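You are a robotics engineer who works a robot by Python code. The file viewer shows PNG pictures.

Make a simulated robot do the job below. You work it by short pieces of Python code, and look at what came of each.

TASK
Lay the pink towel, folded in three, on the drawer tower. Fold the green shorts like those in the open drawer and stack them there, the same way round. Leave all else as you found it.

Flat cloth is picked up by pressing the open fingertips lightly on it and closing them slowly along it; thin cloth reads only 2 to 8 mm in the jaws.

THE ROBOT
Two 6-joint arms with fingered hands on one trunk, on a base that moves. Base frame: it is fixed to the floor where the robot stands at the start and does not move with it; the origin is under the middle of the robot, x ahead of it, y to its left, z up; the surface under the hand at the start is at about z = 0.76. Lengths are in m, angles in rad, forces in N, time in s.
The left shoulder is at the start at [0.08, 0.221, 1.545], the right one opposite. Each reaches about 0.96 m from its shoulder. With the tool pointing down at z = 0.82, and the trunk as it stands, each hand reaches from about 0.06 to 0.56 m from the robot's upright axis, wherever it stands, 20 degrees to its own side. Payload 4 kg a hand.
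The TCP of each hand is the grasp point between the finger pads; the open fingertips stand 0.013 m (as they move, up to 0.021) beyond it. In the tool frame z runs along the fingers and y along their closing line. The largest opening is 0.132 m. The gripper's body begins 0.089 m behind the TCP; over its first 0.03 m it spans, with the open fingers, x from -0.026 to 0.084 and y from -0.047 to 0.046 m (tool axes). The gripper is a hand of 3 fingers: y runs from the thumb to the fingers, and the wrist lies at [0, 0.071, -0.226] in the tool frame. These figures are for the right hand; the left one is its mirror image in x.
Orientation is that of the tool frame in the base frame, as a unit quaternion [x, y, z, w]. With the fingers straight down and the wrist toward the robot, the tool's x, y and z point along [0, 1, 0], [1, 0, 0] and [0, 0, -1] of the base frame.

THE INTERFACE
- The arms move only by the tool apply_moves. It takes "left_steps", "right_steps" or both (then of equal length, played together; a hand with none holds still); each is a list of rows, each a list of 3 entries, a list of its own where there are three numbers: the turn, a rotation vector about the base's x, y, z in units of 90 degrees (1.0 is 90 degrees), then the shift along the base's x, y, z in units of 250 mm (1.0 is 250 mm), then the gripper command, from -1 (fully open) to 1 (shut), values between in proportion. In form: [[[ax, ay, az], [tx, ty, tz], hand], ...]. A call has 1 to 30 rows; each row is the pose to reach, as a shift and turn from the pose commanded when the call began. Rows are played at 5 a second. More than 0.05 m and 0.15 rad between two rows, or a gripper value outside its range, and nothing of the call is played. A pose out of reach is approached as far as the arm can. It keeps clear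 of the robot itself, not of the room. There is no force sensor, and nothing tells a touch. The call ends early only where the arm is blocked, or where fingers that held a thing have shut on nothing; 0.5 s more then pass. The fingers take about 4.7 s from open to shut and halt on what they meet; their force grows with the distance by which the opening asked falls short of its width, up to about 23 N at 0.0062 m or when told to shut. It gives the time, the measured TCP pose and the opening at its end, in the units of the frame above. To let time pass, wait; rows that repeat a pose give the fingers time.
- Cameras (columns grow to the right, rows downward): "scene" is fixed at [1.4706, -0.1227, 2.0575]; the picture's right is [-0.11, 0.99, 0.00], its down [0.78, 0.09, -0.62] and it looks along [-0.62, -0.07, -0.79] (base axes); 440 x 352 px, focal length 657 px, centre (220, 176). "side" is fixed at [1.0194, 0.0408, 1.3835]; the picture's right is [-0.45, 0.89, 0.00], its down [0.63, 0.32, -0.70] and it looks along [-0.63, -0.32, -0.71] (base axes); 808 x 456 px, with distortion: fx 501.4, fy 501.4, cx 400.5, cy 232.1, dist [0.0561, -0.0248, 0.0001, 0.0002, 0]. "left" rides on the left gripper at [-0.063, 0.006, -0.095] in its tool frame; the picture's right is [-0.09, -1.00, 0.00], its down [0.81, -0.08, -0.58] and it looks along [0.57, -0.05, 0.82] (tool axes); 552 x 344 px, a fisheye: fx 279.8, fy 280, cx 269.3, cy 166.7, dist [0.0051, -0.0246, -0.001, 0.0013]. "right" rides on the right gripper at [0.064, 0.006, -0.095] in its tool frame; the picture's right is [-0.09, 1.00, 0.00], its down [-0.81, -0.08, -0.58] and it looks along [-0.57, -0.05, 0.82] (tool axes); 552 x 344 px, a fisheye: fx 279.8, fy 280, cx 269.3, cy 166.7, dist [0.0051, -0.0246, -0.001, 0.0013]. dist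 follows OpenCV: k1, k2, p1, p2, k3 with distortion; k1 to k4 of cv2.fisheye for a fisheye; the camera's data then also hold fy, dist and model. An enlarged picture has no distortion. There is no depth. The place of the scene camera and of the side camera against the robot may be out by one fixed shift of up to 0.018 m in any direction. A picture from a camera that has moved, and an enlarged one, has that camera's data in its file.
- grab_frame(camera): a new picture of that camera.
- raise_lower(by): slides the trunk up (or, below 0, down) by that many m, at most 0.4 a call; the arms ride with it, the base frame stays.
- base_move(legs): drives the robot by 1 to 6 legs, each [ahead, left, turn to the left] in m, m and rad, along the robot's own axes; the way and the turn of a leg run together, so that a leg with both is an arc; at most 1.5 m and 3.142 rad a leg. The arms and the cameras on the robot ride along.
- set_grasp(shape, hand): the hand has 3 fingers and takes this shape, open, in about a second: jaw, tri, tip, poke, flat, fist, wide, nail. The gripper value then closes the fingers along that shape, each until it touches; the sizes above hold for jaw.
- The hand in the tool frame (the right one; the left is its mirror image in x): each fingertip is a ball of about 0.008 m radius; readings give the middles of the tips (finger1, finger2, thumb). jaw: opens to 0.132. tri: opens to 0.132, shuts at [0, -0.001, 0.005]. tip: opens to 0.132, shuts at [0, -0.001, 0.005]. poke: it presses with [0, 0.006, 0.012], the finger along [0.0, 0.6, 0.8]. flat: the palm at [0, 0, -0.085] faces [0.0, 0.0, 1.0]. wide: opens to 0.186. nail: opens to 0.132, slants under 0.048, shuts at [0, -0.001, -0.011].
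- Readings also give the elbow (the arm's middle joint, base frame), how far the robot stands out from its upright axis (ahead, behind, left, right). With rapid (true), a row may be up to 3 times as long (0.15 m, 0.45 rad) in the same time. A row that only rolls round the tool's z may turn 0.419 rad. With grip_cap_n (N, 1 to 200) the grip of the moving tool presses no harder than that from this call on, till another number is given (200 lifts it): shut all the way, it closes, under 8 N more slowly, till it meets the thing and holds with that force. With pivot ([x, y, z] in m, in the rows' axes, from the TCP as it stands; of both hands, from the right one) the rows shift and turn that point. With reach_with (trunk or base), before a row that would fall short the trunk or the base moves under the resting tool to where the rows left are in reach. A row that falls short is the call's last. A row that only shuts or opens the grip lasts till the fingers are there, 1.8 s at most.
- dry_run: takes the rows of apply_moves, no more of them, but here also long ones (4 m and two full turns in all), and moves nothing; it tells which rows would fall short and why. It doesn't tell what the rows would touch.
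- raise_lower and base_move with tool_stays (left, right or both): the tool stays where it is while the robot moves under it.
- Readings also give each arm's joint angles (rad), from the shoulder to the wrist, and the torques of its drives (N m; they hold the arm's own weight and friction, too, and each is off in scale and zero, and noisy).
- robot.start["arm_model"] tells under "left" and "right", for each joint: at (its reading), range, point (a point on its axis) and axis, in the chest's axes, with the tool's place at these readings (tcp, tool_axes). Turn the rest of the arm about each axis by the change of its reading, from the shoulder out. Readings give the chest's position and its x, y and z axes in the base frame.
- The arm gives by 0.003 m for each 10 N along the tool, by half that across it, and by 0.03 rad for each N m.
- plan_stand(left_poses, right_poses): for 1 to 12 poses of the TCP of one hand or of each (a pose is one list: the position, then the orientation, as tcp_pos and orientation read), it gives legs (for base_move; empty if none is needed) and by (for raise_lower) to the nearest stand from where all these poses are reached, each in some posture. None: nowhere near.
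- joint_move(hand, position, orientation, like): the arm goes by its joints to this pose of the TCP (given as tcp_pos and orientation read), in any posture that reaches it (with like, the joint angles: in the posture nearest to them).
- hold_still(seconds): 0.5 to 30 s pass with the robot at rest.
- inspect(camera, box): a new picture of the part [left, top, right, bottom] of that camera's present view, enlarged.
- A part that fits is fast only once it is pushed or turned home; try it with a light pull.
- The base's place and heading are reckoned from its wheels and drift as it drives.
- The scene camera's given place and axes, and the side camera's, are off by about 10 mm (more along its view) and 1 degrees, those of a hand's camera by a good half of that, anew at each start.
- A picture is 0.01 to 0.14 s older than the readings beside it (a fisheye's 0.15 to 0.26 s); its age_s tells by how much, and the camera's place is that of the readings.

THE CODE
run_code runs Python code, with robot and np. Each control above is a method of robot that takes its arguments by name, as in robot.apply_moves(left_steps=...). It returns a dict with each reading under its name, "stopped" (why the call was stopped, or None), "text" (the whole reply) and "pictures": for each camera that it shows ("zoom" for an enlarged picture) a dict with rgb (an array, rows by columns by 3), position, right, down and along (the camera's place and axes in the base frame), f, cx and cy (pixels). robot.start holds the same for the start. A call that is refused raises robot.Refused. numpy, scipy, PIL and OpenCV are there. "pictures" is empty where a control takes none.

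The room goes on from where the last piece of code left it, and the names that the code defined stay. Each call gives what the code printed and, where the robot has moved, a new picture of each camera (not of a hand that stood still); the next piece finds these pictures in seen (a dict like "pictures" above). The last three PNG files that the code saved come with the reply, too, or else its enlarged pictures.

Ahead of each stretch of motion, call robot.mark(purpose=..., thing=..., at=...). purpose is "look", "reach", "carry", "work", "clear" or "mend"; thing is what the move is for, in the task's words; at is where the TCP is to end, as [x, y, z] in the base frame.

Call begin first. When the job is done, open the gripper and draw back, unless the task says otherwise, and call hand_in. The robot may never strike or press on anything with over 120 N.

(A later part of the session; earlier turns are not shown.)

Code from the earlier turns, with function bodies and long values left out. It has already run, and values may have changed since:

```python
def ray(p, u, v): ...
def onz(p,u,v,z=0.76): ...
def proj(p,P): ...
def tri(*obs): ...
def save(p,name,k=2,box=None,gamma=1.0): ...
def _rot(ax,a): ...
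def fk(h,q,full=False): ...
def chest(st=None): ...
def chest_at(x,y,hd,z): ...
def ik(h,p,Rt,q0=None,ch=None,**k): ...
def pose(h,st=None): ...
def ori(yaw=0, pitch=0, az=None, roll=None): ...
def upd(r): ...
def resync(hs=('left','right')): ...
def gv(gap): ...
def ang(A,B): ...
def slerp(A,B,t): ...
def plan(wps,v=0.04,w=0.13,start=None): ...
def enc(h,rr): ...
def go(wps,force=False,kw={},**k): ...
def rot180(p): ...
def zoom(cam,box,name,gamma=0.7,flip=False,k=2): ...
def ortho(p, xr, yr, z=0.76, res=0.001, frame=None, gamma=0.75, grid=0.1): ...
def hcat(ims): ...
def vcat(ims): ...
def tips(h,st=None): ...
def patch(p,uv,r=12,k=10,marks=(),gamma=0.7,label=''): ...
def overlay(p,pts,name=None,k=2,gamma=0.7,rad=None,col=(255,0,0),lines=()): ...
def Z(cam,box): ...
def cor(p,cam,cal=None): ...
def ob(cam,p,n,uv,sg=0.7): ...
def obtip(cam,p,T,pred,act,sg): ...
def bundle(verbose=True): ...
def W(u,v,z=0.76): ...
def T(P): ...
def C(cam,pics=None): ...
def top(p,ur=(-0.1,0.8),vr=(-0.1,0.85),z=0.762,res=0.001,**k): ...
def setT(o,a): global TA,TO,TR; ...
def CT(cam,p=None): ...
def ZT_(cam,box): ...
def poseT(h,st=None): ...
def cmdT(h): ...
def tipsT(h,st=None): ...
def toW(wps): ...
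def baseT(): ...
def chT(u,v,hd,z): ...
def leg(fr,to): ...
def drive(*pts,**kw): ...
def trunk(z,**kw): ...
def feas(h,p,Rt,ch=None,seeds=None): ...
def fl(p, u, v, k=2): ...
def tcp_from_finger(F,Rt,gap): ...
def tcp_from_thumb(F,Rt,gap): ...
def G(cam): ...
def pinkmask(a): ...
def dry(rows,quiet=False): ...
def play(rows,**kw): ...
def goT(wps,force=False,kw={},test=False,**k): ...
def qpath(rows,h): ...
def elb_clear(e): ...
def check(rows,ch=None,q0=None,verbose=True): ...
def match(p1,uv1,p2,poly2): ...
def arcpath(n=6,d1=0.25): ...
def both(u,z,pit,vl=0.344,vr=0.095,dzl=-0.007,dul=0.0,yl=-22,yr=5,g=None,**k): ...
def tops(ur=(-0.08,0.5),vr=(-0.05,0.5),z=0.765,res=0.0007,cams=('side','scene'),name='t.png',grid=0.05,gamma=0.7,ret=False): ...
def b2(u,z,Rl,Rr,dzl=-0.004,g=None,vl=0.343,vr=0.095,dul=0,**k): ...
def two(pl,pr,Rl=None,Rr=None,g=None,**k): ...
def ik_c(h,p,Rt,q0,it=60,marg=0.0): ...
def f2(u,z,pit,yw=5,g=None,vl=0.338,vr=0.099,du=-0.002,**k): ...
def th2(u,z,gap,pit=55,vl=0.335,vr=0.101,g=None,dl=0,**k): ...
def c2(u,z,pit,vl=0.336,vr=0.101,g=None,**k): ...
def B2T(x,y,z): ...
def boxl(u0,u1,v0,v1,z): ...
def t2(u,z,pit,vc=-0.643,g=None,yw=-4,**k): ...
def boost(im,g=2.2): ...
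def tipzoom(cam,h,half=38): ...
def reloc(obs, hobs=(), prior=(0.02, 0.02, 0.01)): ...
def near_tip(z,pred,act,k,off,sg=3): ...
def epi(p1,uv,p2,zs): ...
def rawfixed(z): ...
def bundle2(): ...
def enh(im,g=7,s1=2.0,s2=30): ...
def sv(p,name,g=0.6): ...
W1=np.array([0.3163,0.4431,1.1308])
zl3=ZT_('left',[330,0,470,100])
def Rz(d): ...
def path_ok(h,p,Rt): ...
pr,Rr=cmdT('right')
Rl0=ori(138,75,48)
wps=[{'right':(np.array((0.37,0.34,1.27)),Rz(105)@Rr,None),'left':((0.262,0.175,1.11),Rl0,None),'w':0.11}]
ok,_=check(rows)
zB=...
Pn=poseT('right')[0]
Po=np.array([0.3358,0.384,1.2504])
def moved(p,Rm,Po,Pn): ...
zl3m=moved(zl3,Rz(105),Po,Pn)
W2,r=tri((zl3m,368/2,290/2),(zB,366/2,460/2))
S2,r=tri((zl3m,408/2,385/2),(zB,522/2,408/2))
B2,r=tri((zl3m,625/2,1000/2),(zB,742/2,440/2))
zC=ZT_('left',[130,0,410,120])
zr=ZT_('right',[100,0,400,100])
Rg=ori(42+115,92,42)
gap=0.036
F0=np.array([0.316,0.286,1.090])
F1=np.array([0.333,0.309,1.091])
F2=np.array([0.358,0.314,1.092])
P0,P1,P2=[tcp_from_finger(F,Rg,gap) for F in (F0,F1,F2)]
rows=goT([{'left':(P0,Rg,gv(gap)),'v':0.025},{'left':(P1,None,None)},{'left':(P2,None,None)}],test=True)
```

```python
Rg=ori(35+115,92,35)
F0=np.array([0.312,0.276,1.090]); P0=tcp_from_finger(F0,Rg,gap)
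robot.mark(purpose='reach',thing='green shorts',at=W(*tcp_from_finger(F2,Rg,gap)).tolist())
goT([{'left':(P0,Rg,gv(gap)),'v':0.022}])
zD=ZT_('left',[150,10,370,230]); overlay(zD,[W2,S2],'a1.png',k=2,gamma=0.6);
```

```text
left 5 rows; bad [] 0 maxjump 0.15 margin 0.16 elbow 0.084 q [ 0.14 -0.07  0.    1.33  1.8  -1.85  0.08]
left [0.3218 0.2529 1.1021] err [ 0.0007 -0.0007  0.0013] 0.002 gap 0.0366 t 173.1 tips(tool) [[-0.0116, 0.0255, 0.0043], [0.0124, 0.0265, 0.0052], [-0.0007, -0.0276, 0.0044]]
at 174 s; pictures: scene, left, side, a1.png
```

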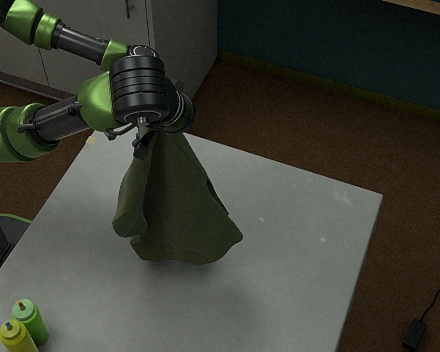

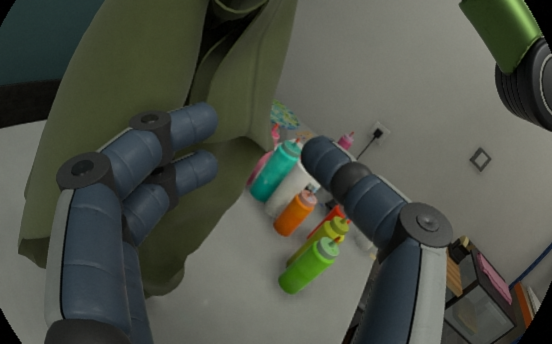

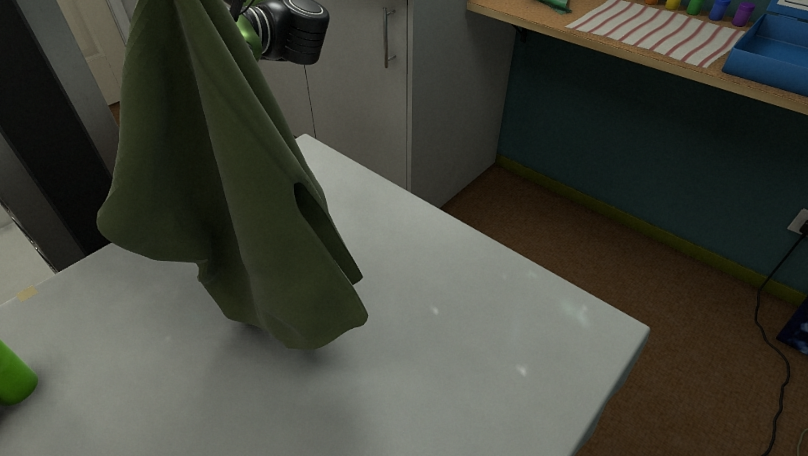

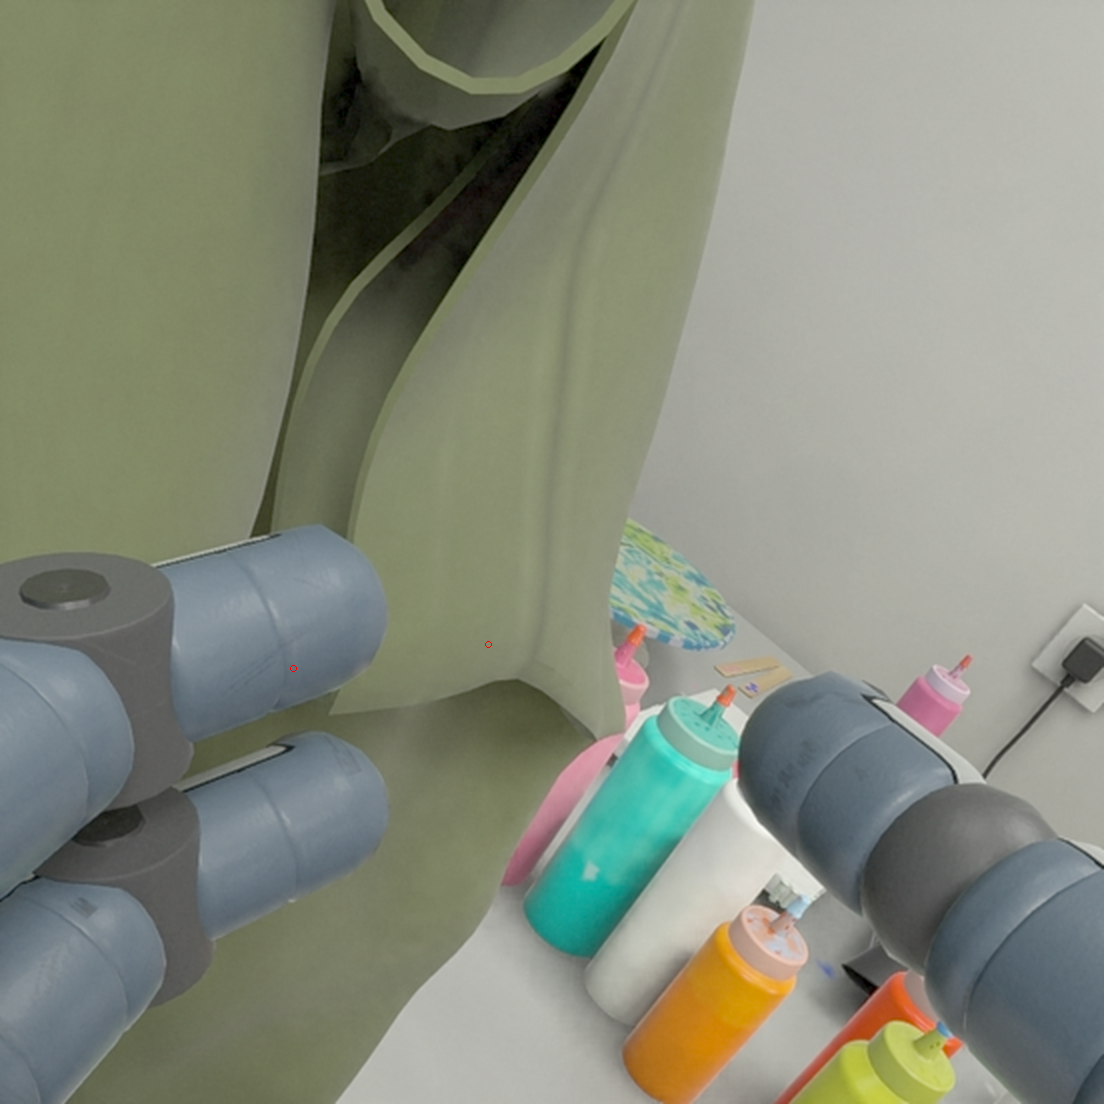

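```python
W2,r=tri((zC,455/2,622/2),(zD,330/2,714/2)); print(W2,r)
S2,r=tri((zC,572/2,583/2),(zD,528/2,680/2)); print(S2,r)
print(tri((zl3m,368/2,290/2),(zD,330/2,714/2)),tri((zl3m,408/2,385/2),(zD,528/2,680/2)))
# edges of both panels: points on the zD edge matched to the zC edge polyline
def onedge(pA,uv,pB,poly):
    best=None
    poly=np.array(poly)/2
    for i in range(len(poly)-1):
        for t in np.linspace(0,1,20):
            q=poly[i]+(poly[i+1]-poly[i])*t
            X,r=tri((pA,uv[0]/2,uv[1]/2),(pB,*q))
            if best is None or r[0]<best[1]: best=(X,r[0])
    return best
back=[(452,615),(425,560),(408,500),(399,430),(405,380),(425,300)]
front=[(455,620),(440,560),(427,500),(425,430),(432,330),(441,200)]
for uv in [(274,520),(292,410),(330,315)]: print('back',onedge(zD,uv,zC,back))
for uv in [(352,530),(378,425),(440,305)]: print('front',onedge(zD,uv,zC,front))
print(tipsT('left'))
```

```text
[0.3358 0.2831 1.0775] [0.0004, 0.0004]
[0.3713 0.2776 1.0816] [0.0001, 0.0001]
(array([0.3452, 0.293 , 1.0738]), [0.0052, 0.0052]) (array([0.3851, 0.2878, 1.0781]), [0.0054, 0.0054])
back (array([0.3416, 0.3074, 1.0892]), 0.0001)
back (array([0.3404, 0.3106, 1.103 ]), 0.0002)
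back (array([0.339 , 0.3098, 1.1161]), 0.0001)
front (array([0.3356, 0.2918, 1.0986]), 0.0)
front (array([0.3362, 0.2953, 1.1106]), 0.0)
front (array([0.3367, 0.2949, 1.1259]), 0.0001)
[[0.3093 0.2783 1.102 ]
 [0.3159 0.2718 1.0799]
 [0.3392 0.2349 1.1145]]
at 174 s; pictures: none, as the robot has not moved
```

```python
F1=np.array([0.326,0.319,1.085]); P1=tcp_from_finger(F1,Rg,0.040)
goT([{'left':(P1,Rg,gv(0.040)),'v':0.014}])
zE=ZT_('left',[150,10,370,230]); overlay(zE,[W2,S2],'a1.png',k=2,gamma=0.6);
```

```text
left 4 rows; bad [] 0 maxjump 0.05 margin 0.17 elbow 0.186 q [ 0.08  0.04  0.    1.19  1.81 -1.8   0.04]
left [0.3369 0.2947 1.0982] err [ 0.0008 -0.0004  0.0015] 0.004 gap 0.0399 t 175.9 tips(tool) [[-0.012, 0.0285, 0.0061], [0.0117, 0.0281, 0.0053], [0.0002, -0.0292, 0.0041]]
at 176 s; pictures: scene, left, side, a1.png
```

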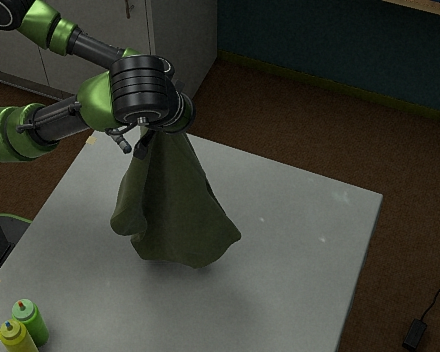

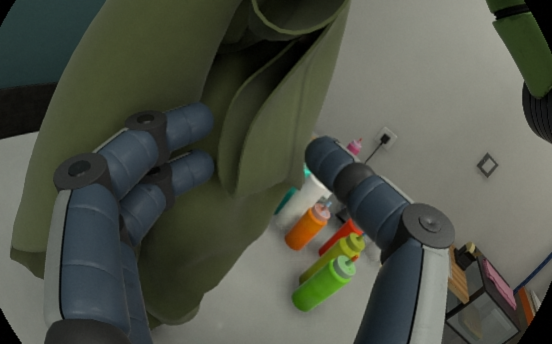

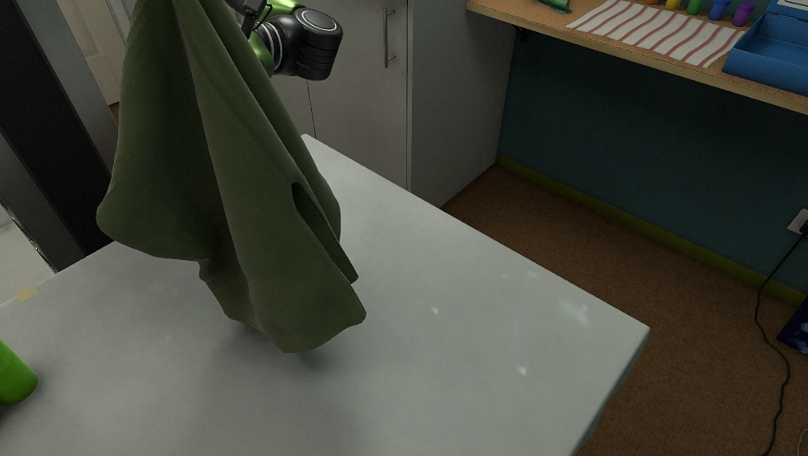

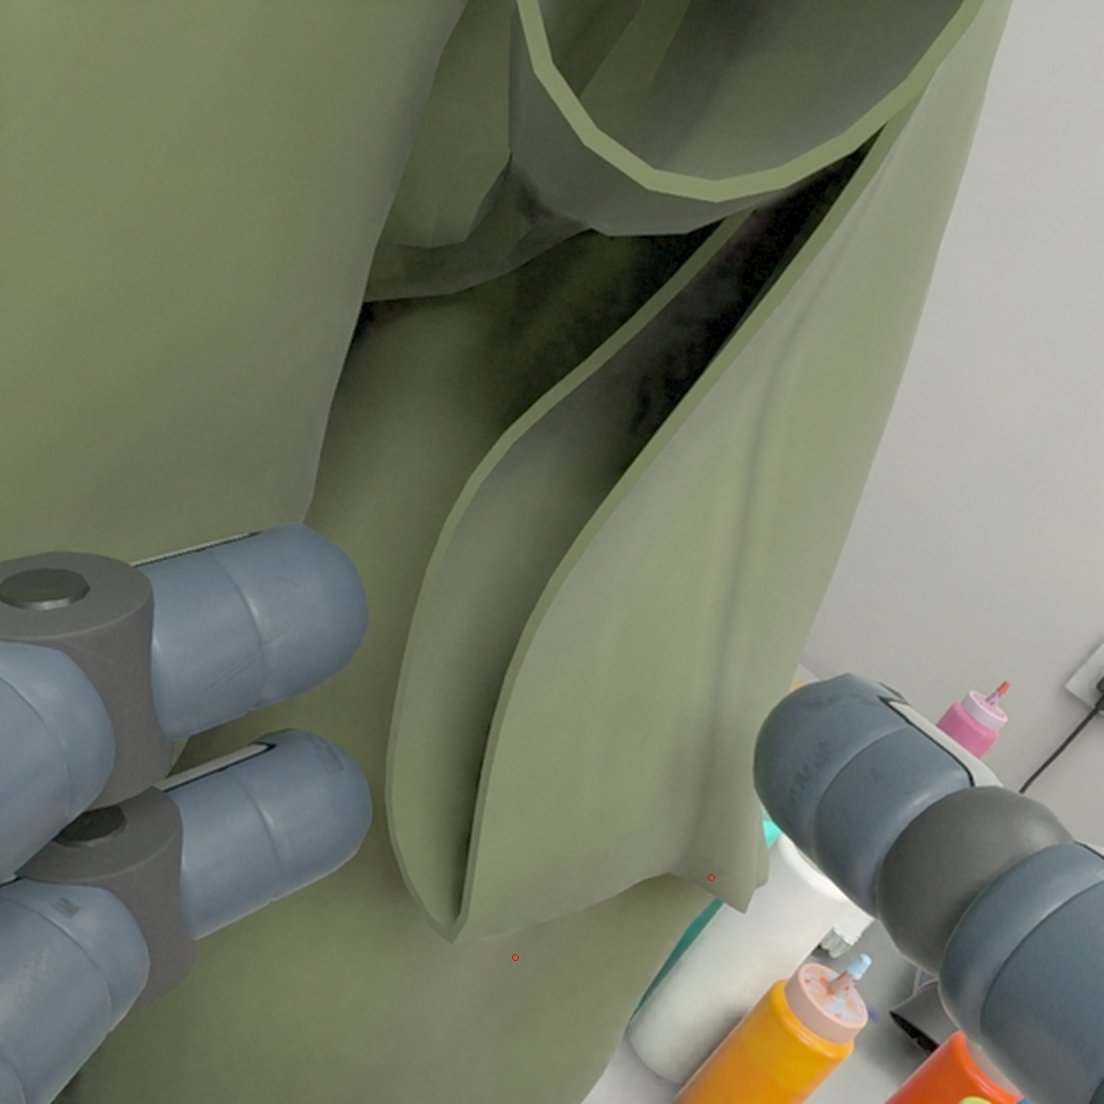

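```python
print(tri((zD,330/2,714/2),(zE,455/2,942/2)),tri((zC,455/2,622/2),(zE,455/2,942/2)))
for z_ in (1.073,1.076,1.079): print(onz(zE,455/2,942/2,z_),onz(zE,675/2,875/2,z_+0.004))
for uv in [(390,790),(415,620),(470,490)]:
    o,d=ray(zE,uv[0]/2,uv[1]/2); print([ (o+d*(u_-o[0])/d[0]).round(3) for u_ in (0.335,0.345,0.355)])
print(tipsT('left'),zE['position'])
```

```text
(array([0.3503, 0.2934, 1.0645]), [0.0022, 0.0022]) (array([0.3413, 0.2913, 1.0709]), [0.0014, 0.0014])
[0.3363 0.2898 1.073 ] [0.3737 0.2819 1.077 ]
[0.3326 0.2885 1.076 ] [0.3682 0.2809 1.08  ]
[0.3288 0.2872 1.079 ] [0.3627 0.2799 1.083 ]
[array([0.335, 0.305, 1.082]), array([0.345, 0.31 , 1.075]), array([0.355, 0.315, 1.068])]
[array([0.335, 0.312, 1.1  ]), array([0.345, 0.318, 1.094]), array([0.355, 0.323, 1.089])]
[array([0.335, 0.313, 1.114]), array([0.345, 0.319, 1.11 ]), array([0.355, 0.325, 1.107])]
[[0.3242 0.3235 1.0974]
 [0.33   0.315  1.076 ]
 [0.3552 0.275  1.1104]] [0.239  0.2568 1.1505]
at 176 s; pictures: none, as the robot has not moved
```

```python
Fa=np.array([0.338,0.324,1.089]); Fb=np.array([0.358,0.324,1.092])
goT([{'left':(tcp_from_finger(Fa,Rg,0.046),Rg,gv(0.046)),'n':1},{'left':(tcp_from_finger(Fb,Rg,0.05),Rg,gv(0.05)),'n':2}])
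zF=ZT_('left',[150,10,370,230]); overlay(zF,[W2,S2],'a1.png',k=2,gamma=0.6);
```

```text
left 3 rows; bad [] 0 maxjump 0.04 margin 0.24 elbow 0.208 q [-0.01  0.03  0.    1.24  1.84 -1.71  0.05]
left [0.3711 0.2954 1.1065] err [ 0.0005 -0.0009  0.0007] 0.004 gap 0.0495 t 177.9 tips(tool) [[-0.0117, 0.0319, 0.0047], [0.0124, 0.0324, 0.0055], [0.0005, -0.0333, 0.0038]]
at 178 s; pictures: scene, left, side, a1.png
```

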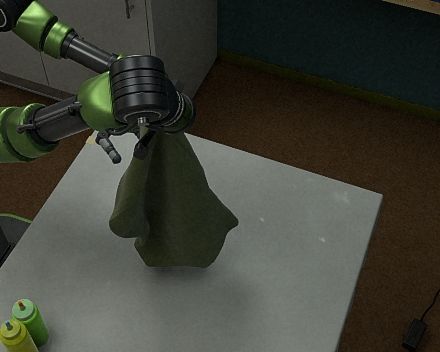

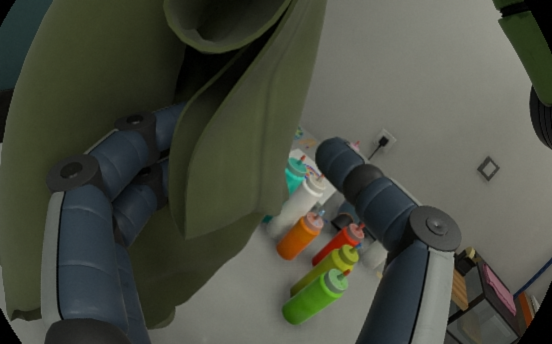

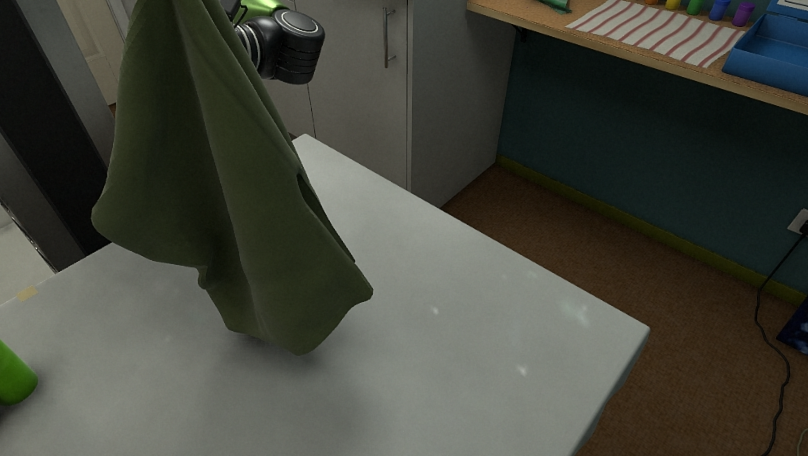

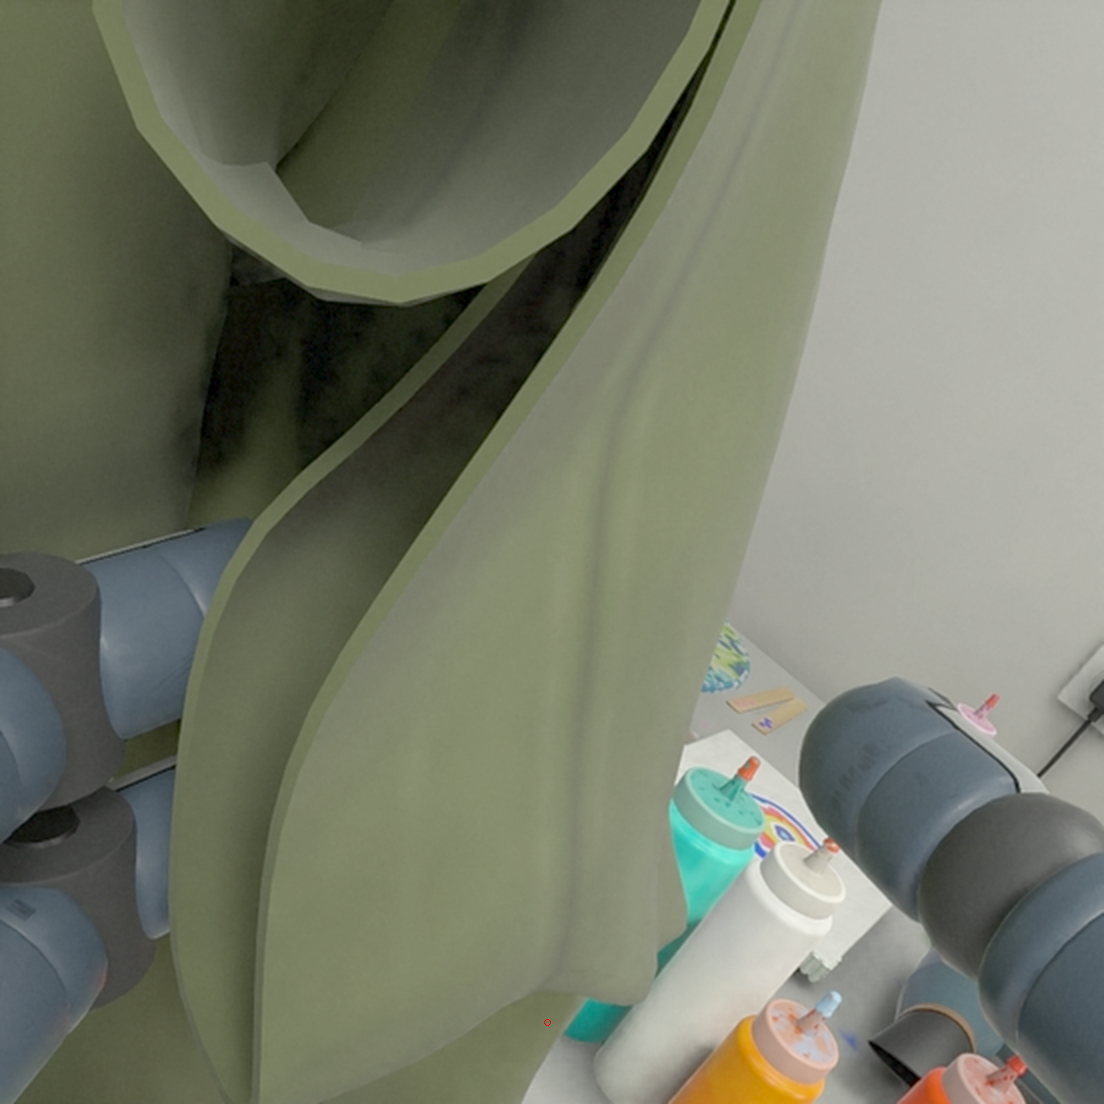

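```python
Fc=np.array([0.358,0.314,1.087])
goT([{'left':(tcp_from_finger(Fc,Rg,0.0),Rg,1.0),'n':10},{'left':(None,None,1.0),'n':1}])
zG=ZT_('left',[150,10,370,230]); overlay(zG,[],'a1.png',k=2,gamma=0.6);
```

```text
left 11 rows; bad [] 0 maxjump 0.03 margin 0.25 elbow 0.209 q [ 0.02  0.08  0.    1.13  1.83 -1.76 -0.  ]
left [0.3583 0.3046 1.0911] err [ 0.0004 -0.0005  0.0009] 0.004 gap 0.0 t 182.9 tips(tool) [[-0.0123, 0.0051, 0.0069], [0.0122, 0.0062, 0.0073], [0.0001, -0.0089, 0.0058]]
at 183 s; pictures: scene, left, side, a1.png
```

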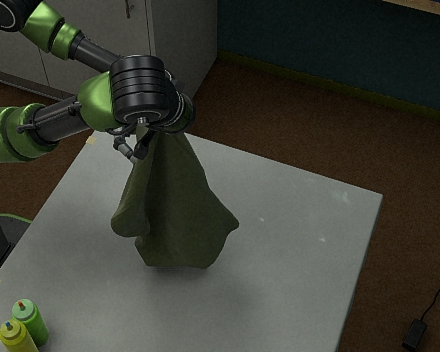

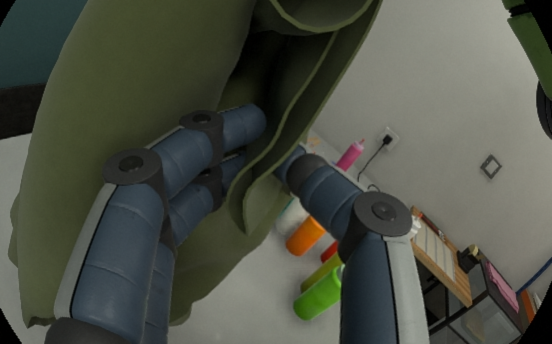

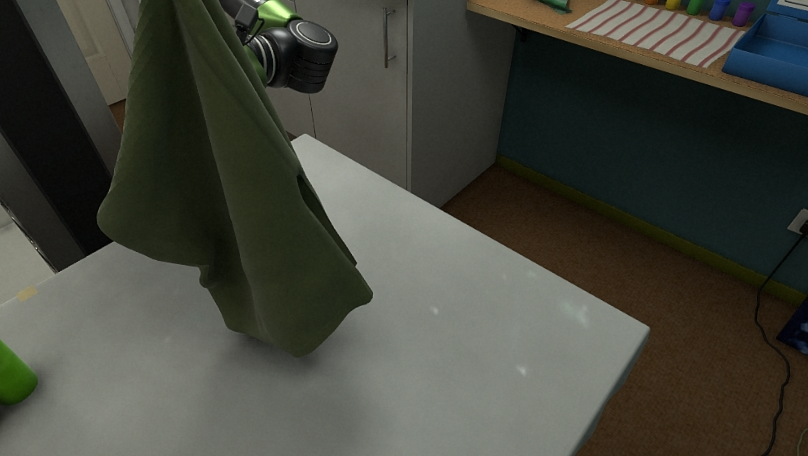

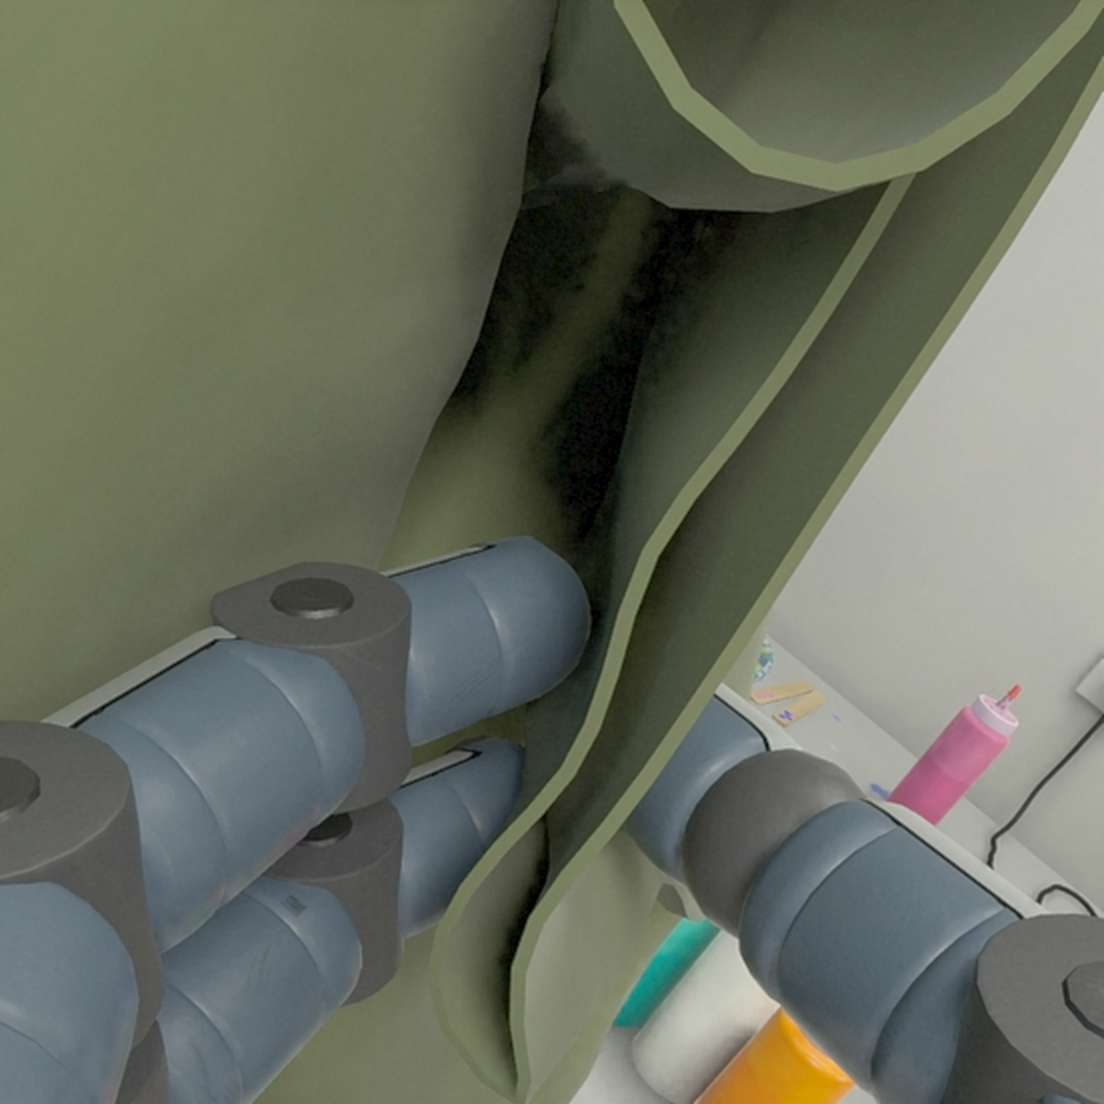

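```python
pr,Rr=cmdT('right')
Rl1=ori(115,72,60); Rl2=ori(92,62,75)
wps=[{'left':((0.30,0.305,1.125),slerp(Rg,Rl1,0.5),None),'right':((0.385,0.34,1.268),Rz(-20)@Rr,None),'n':3},
     {'left':((0.255,0.315,1.19),Rl1,None),'right':((0.405,0.34,1.255),Rz(-50)@Rr,None),'n':4},
     {'left':((0.255,0.335,1.30),Rl2,None),'right':((0.385,0.34,1.195),ori(168,52,125),None),'n':8}]
rows=goT(wps,test=True)
print([round(np.linalg.norm(a[0]-b[0]),3) for a,b in zip(rows['left'],rows['right'])])
```

```text
left 18 rows; bad [(16, 0.003, 0.02), (17, 0.01, 0.05)] 2 maxjump 0.12 margin 0.0 elbow 0.156 q [-0.15  0.09  0.    2.36  0.27 -2.01  0.23]
right 18 rows; bad [] 0 maxjump 0.14 margin 0.13 elbow 0.203 q [-0.45  0.07  0.    2.11 -0.4  -1.75 -0.84]
DRY: left hand would fall short: row 17, 18 (row 17: joint 5 at its end (1 is at the shoulder); short by 0.006 m and 0.035 rad; no clear posture reaches the last pose from here; it does with the base -0.071 m ahead and 0.071 to the left; it does with the tool turned by [0.157, 0.035, 0.209] rad about the base axes; with reach_with the robot looks for a place from which the rows are in reach)
[np.float64(0.178), np.float64(0.174), np.float64(0.171), np.float64(0.17), np.float64(0.17), np.float64(0.164), np.float64(0.161), np.float64(0.16), np.float64(0.161), np.float64(0.165), np.float64(0.155), np.float64(0.148), np.float64(0.144), np.float64(0.142), np.float64(0.144), np.float64(0.149), np.float64(0.157), np.float64(0.167)]
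at 185 s; pictures: scene, side
```

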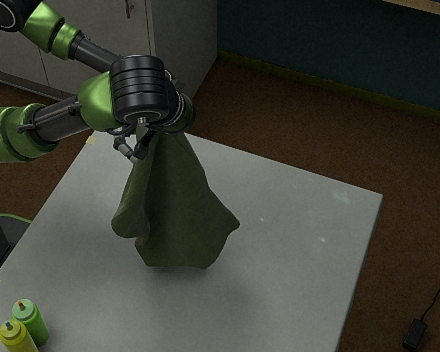

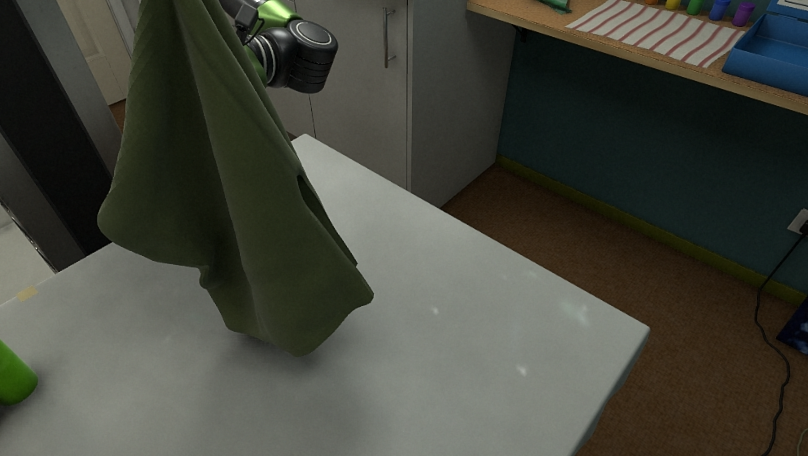

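```python
Rl2=ori(100,72,82)
wps=[{'left':((0.30,0.305,1.125),slerp(Rg,Rl1,0.5),None),'right':((0.385,0.34,1.268),Rz(-20)@Rr,None),'n':3},
     {'left':((0.255,0.315,1.19),Rl1,None),'right':((0.405,0.34,1.26),Rz(-50)@Rr,None),'n':4},
     {'left':((0.25,0.35,1.305),Rl2,None),'right':((0.395,0.35,1.225),ori(168,54,125),None),'n':8}]
robot.mark(purpose='work',thing='green shorts',at=W(0.25,0.35,1.305).tolist())
goT(wps)
zG=ZT_('left',[100,0,450,300]); overlay(zG,[],'a1.png',k=2,gamma=0.6);
```

```text
left 18 rows; bad [] 0 maxjump 0.12 margin 0.18 elbow 0.156 q [-0.18  0.05  0.    2.37  0.2  -1.83  0.31]
right 18 rows; bad [] 0 maxjump 0.14 margin 0.13 elbow 0.214 q [-0.41  0.11  0.    2.15 -0.38 -1.78 -0.88]
left [0.251  0.3498 1.3055] err [ 0.001  -0.0002  0.0005] 0.003 gap 0.0 t 188.6 tips(tool) [[-0.0117, 0.005, 0.0068], [0.0121, 0.0065, 0.0059], [0.0008, -0.0067, 0.0046]]
right [0.3949 0.349  1.2272] err [-0.0001 -0.001   0.0022] 0.009 gap 0.0092 t 188.6 tips(tool) [[0.0119, 0.0063, 0.0018], [-0.0119, 0.0083, 0.0037], [-0.0007, -0.0071, 0.0]]
at 189 s; pictures: scene, right, left, side, a1.png
```

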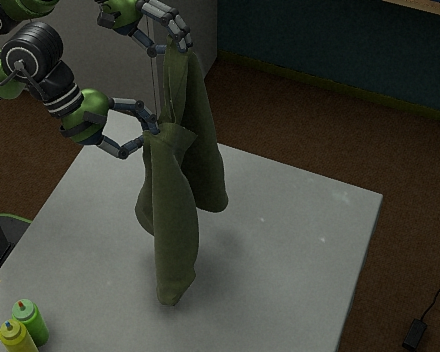

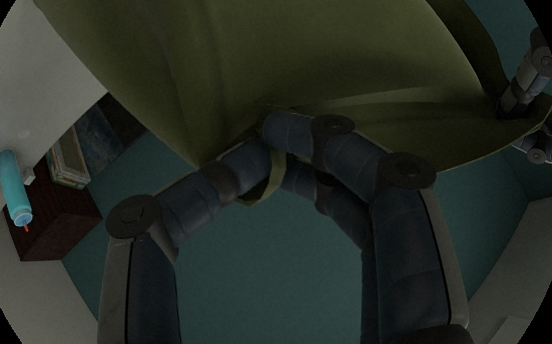

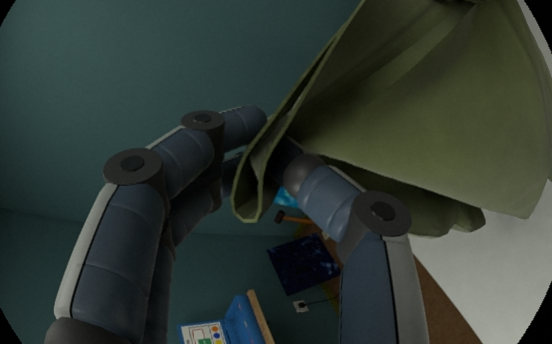

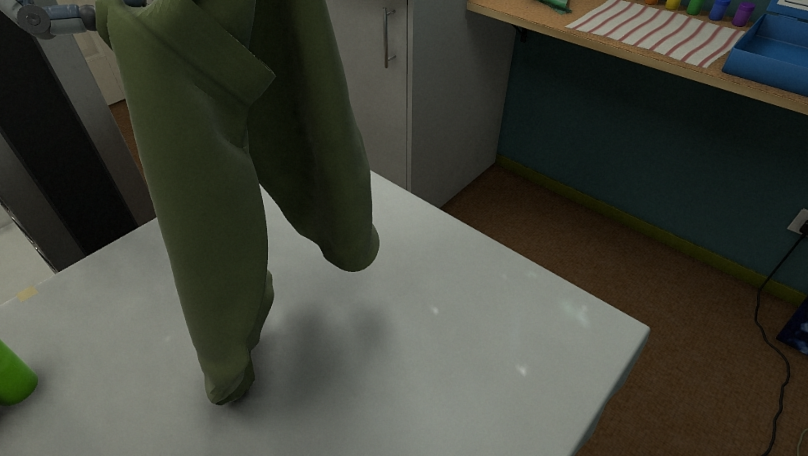

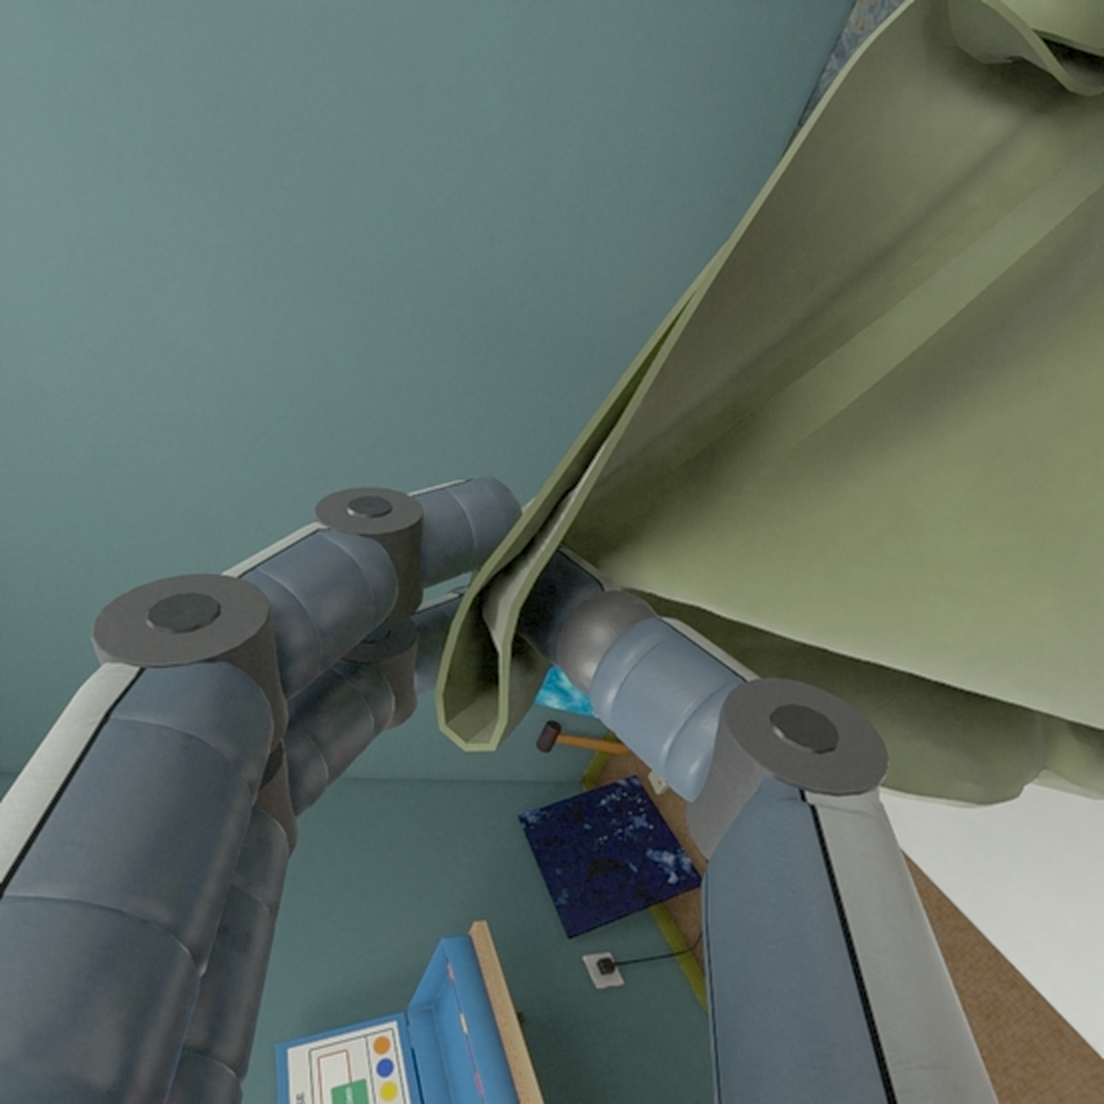

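```python
wps=[{'left':((0.21,0.36,1.325),ori(100,76,85),None),'right':((0.315,0.35,1.20),ori(150,48,125),None),'n':4},
     {'right':((0.305,0.35,1.19),ori(140,45,125),gv(0.04)),'n':5},
     {'right':((0.37,0.29,1.19),ori(110,48,128),gv(0.045)),'n':4},
     {'right':((0.44,0.25,1.08),ori(55,62,135),gv(0.04)),'n':7}]
rows=goT(wps,test=True)
print([round(np.linalg.norm(a[0]-b[0]),3) for a,b in zip(rows['left'],rows['right'])])
```

```text
left 23 rows; bad [] 0 maxjump 0.02 margin 0.17 elbow 0.209 q [-0.09  0.05  0.    2.39  0.18 -1.8   0.23]
right 23 rows; bad [(7, 0.005, 0.02), (8, 0.007, 0.03), (9, 0.01, 0.04), (10, 0.012, 0.05)] 8 maxjump 0.11 margin 0.0 elbow 0.128 q [ 0.13 -0.22  0.    1.87  1.1  -1.71  0.23]
DRY: right hand would fall short: row 8, 9, 10, 11, 12, 13, 14, 15, 16 (row 8: joint 5 at its end (1 is at the shoulder); short by 0.003 m and 0.052 rad; another posture of the arm reaches the last pose; with reach_with the robot looks for a place from which the rows are in reach)
[np.float64(0.163), np.float64(0.162), np.float64(0.162), np.float64(0.164), np.float64(0.164), np.float64(0.164), np.float64(0.165), np.float64(0.165), np.float64(0.165), np.float64(0.174), np.float64(0.184), np.float64(0.196), np.float64(0.208), np.float64(0.221), np.float64(0.235), np.float64(0.25), np.float64(0.265), np.float64(0.279), np.float64(0.294), np.float64(0.309), np.float64(0.324), np.float64(0.339), np.float64(0.354)]
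at 192 s; pictures: scene, side
```

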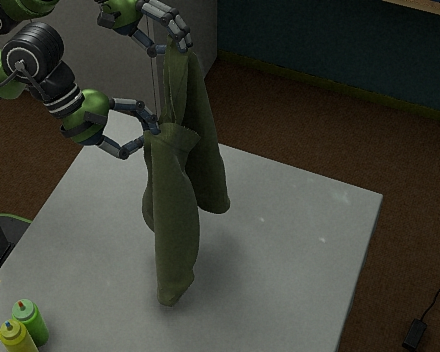

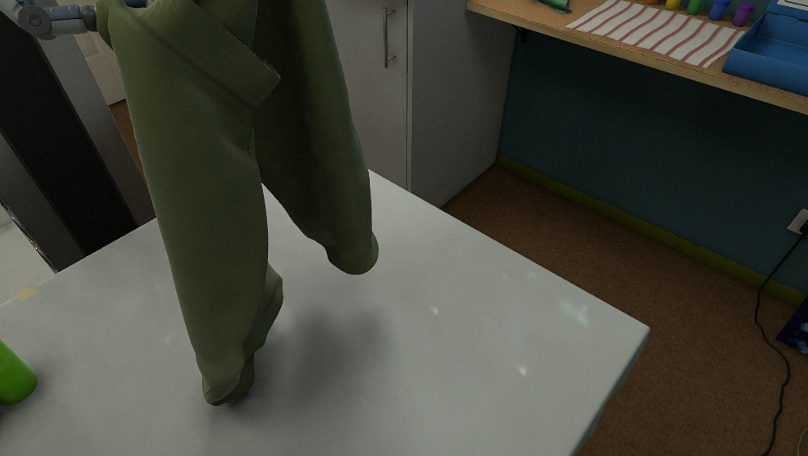

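```python
wps=[{'left':((0.21,0.36,1.325),ori(100,76,85),None),'right':((0.315,0.35,1.20),ori(150,52,125),None),'n':4},
     {'right':((0.305,0.35,1.19),ori(140,53,125),gv(0.04)),'n':5},
     {'right':((0.37,0.295,1.18),ori(110,58,126),gv(0.045)),'n':4},
     {'right':((0.43,0.26,1.07),ori(55,62,135),gv(0.04)),'n':7}]
robot.mark(purpose='reach',thing='green shorts',at=W(0.43,0.26,1.07).tolist())
r=goT(wps)
if r: 
    upd(robot.hold_still(seconds=1.5))
    zG=ZT_('right',[130,0,430,260]); overlay(zG,[],'a1.png',k=2,gamma=0.6);
```

```text
left 23 rows; bad [] 0 maxjump 0.02 margin 0.17 elbow 0.209 q [-0.09  0.05  0.    2.39  0.18 -1.8   0.23]
right 23 rows; bad [] 0 maxjump 0.1 margin 0.1 elbow 0.137 q [ 0.09 -0.19  0.    1.82  1.1  -1.66  0.23]
left [0.211  0.3599 1.3262] err [ 0.001  -0.0001  0.0012] 0.009 gap 0.0 t 198.7 tips(tool) [[-0.0117, 0.005, 0.0068], [0.0121, 0.0065, 0.0059], [0.0008, -0.0067, 0.0046]]
right [0.4299 0.2597 1.0701] err [-0.0001 -0.0003  0.0001] 0.007 gap 0.0399 t 198.7 tips(tool) [[0.0124, 0.0284, 0.0049], [-0.0116, 0.0282, 0.0055], [0.0001, -0.029, 0.0045]]
at 200 s; pictures: scene, right, left, side, a1.png
```

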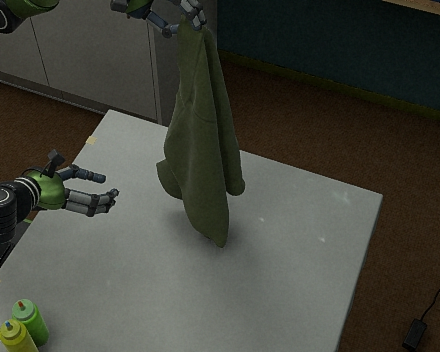

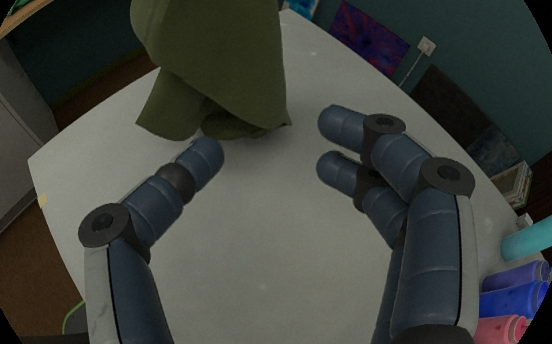

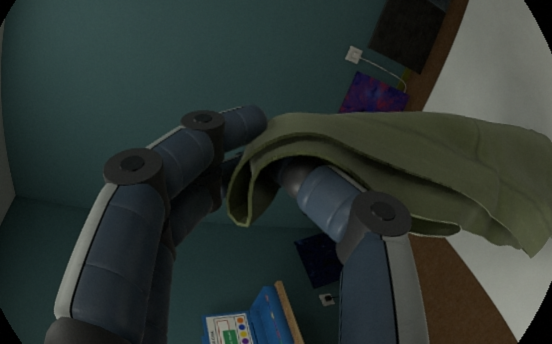

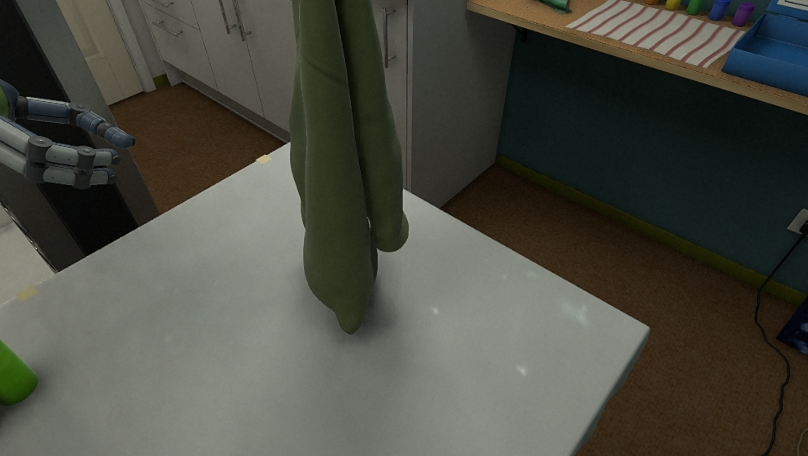

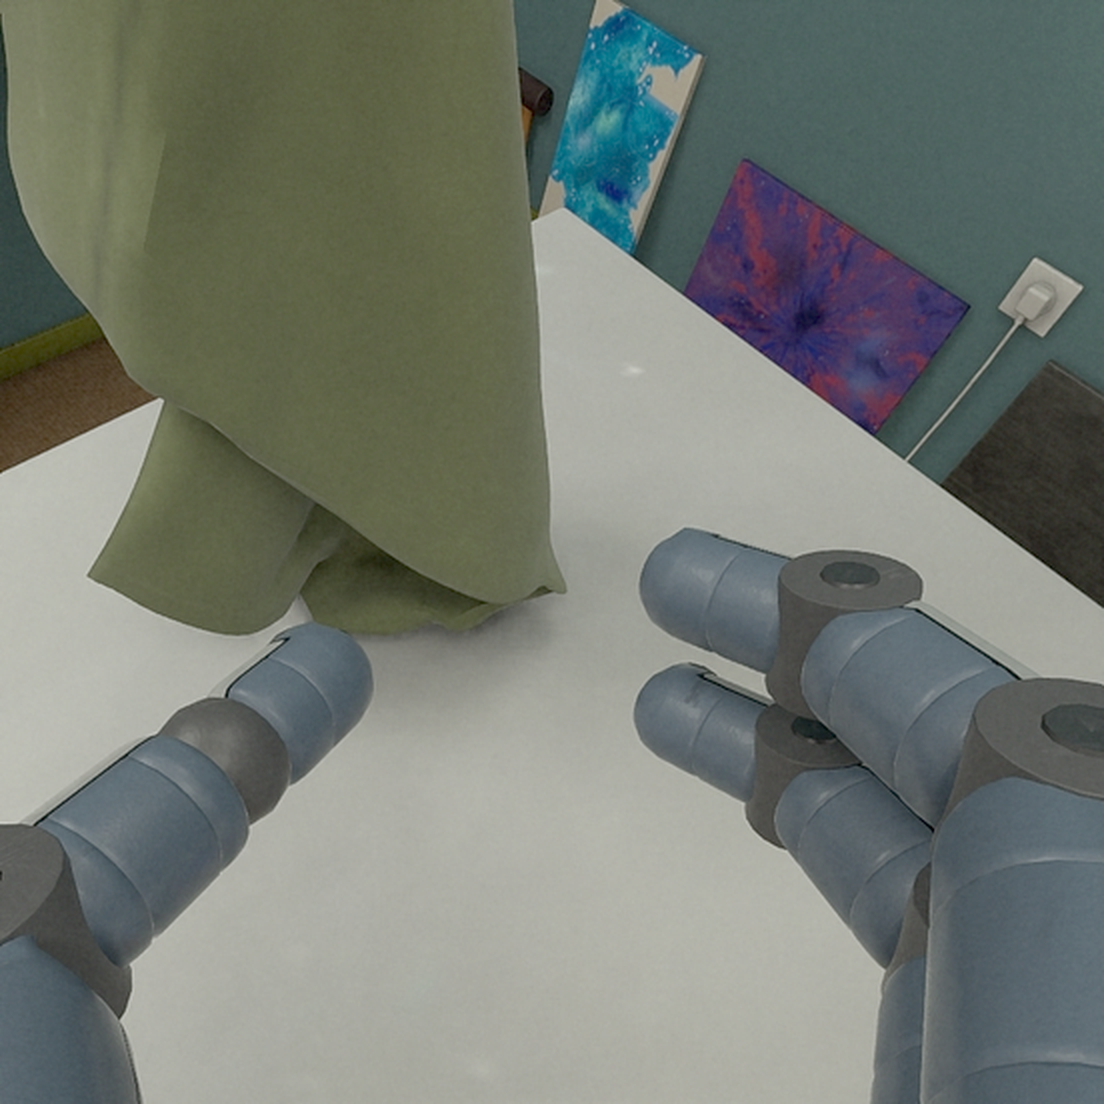

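```python
zH=ZT_('right',[60,0,260,130]); overlay(zH,[],'a1.png',k=2,gamma=0.6)
zI=ZT_('left',[400,130,552,290]); overlay(zI,[],'a2.png',k=2,gamma=0.6)
zJ=ZT_('scene',[130,80,270,260]); overlay(zJ,[],'a3.png',k=2.5,gamma=0.6)
print(zH['position'],zI['position'])
```

```text
[0.4646 0.2144 1.1726] [0.2635 0.2609 1.3647]
at 200 s; pictures: a1.png, a2.png, a3.png
```

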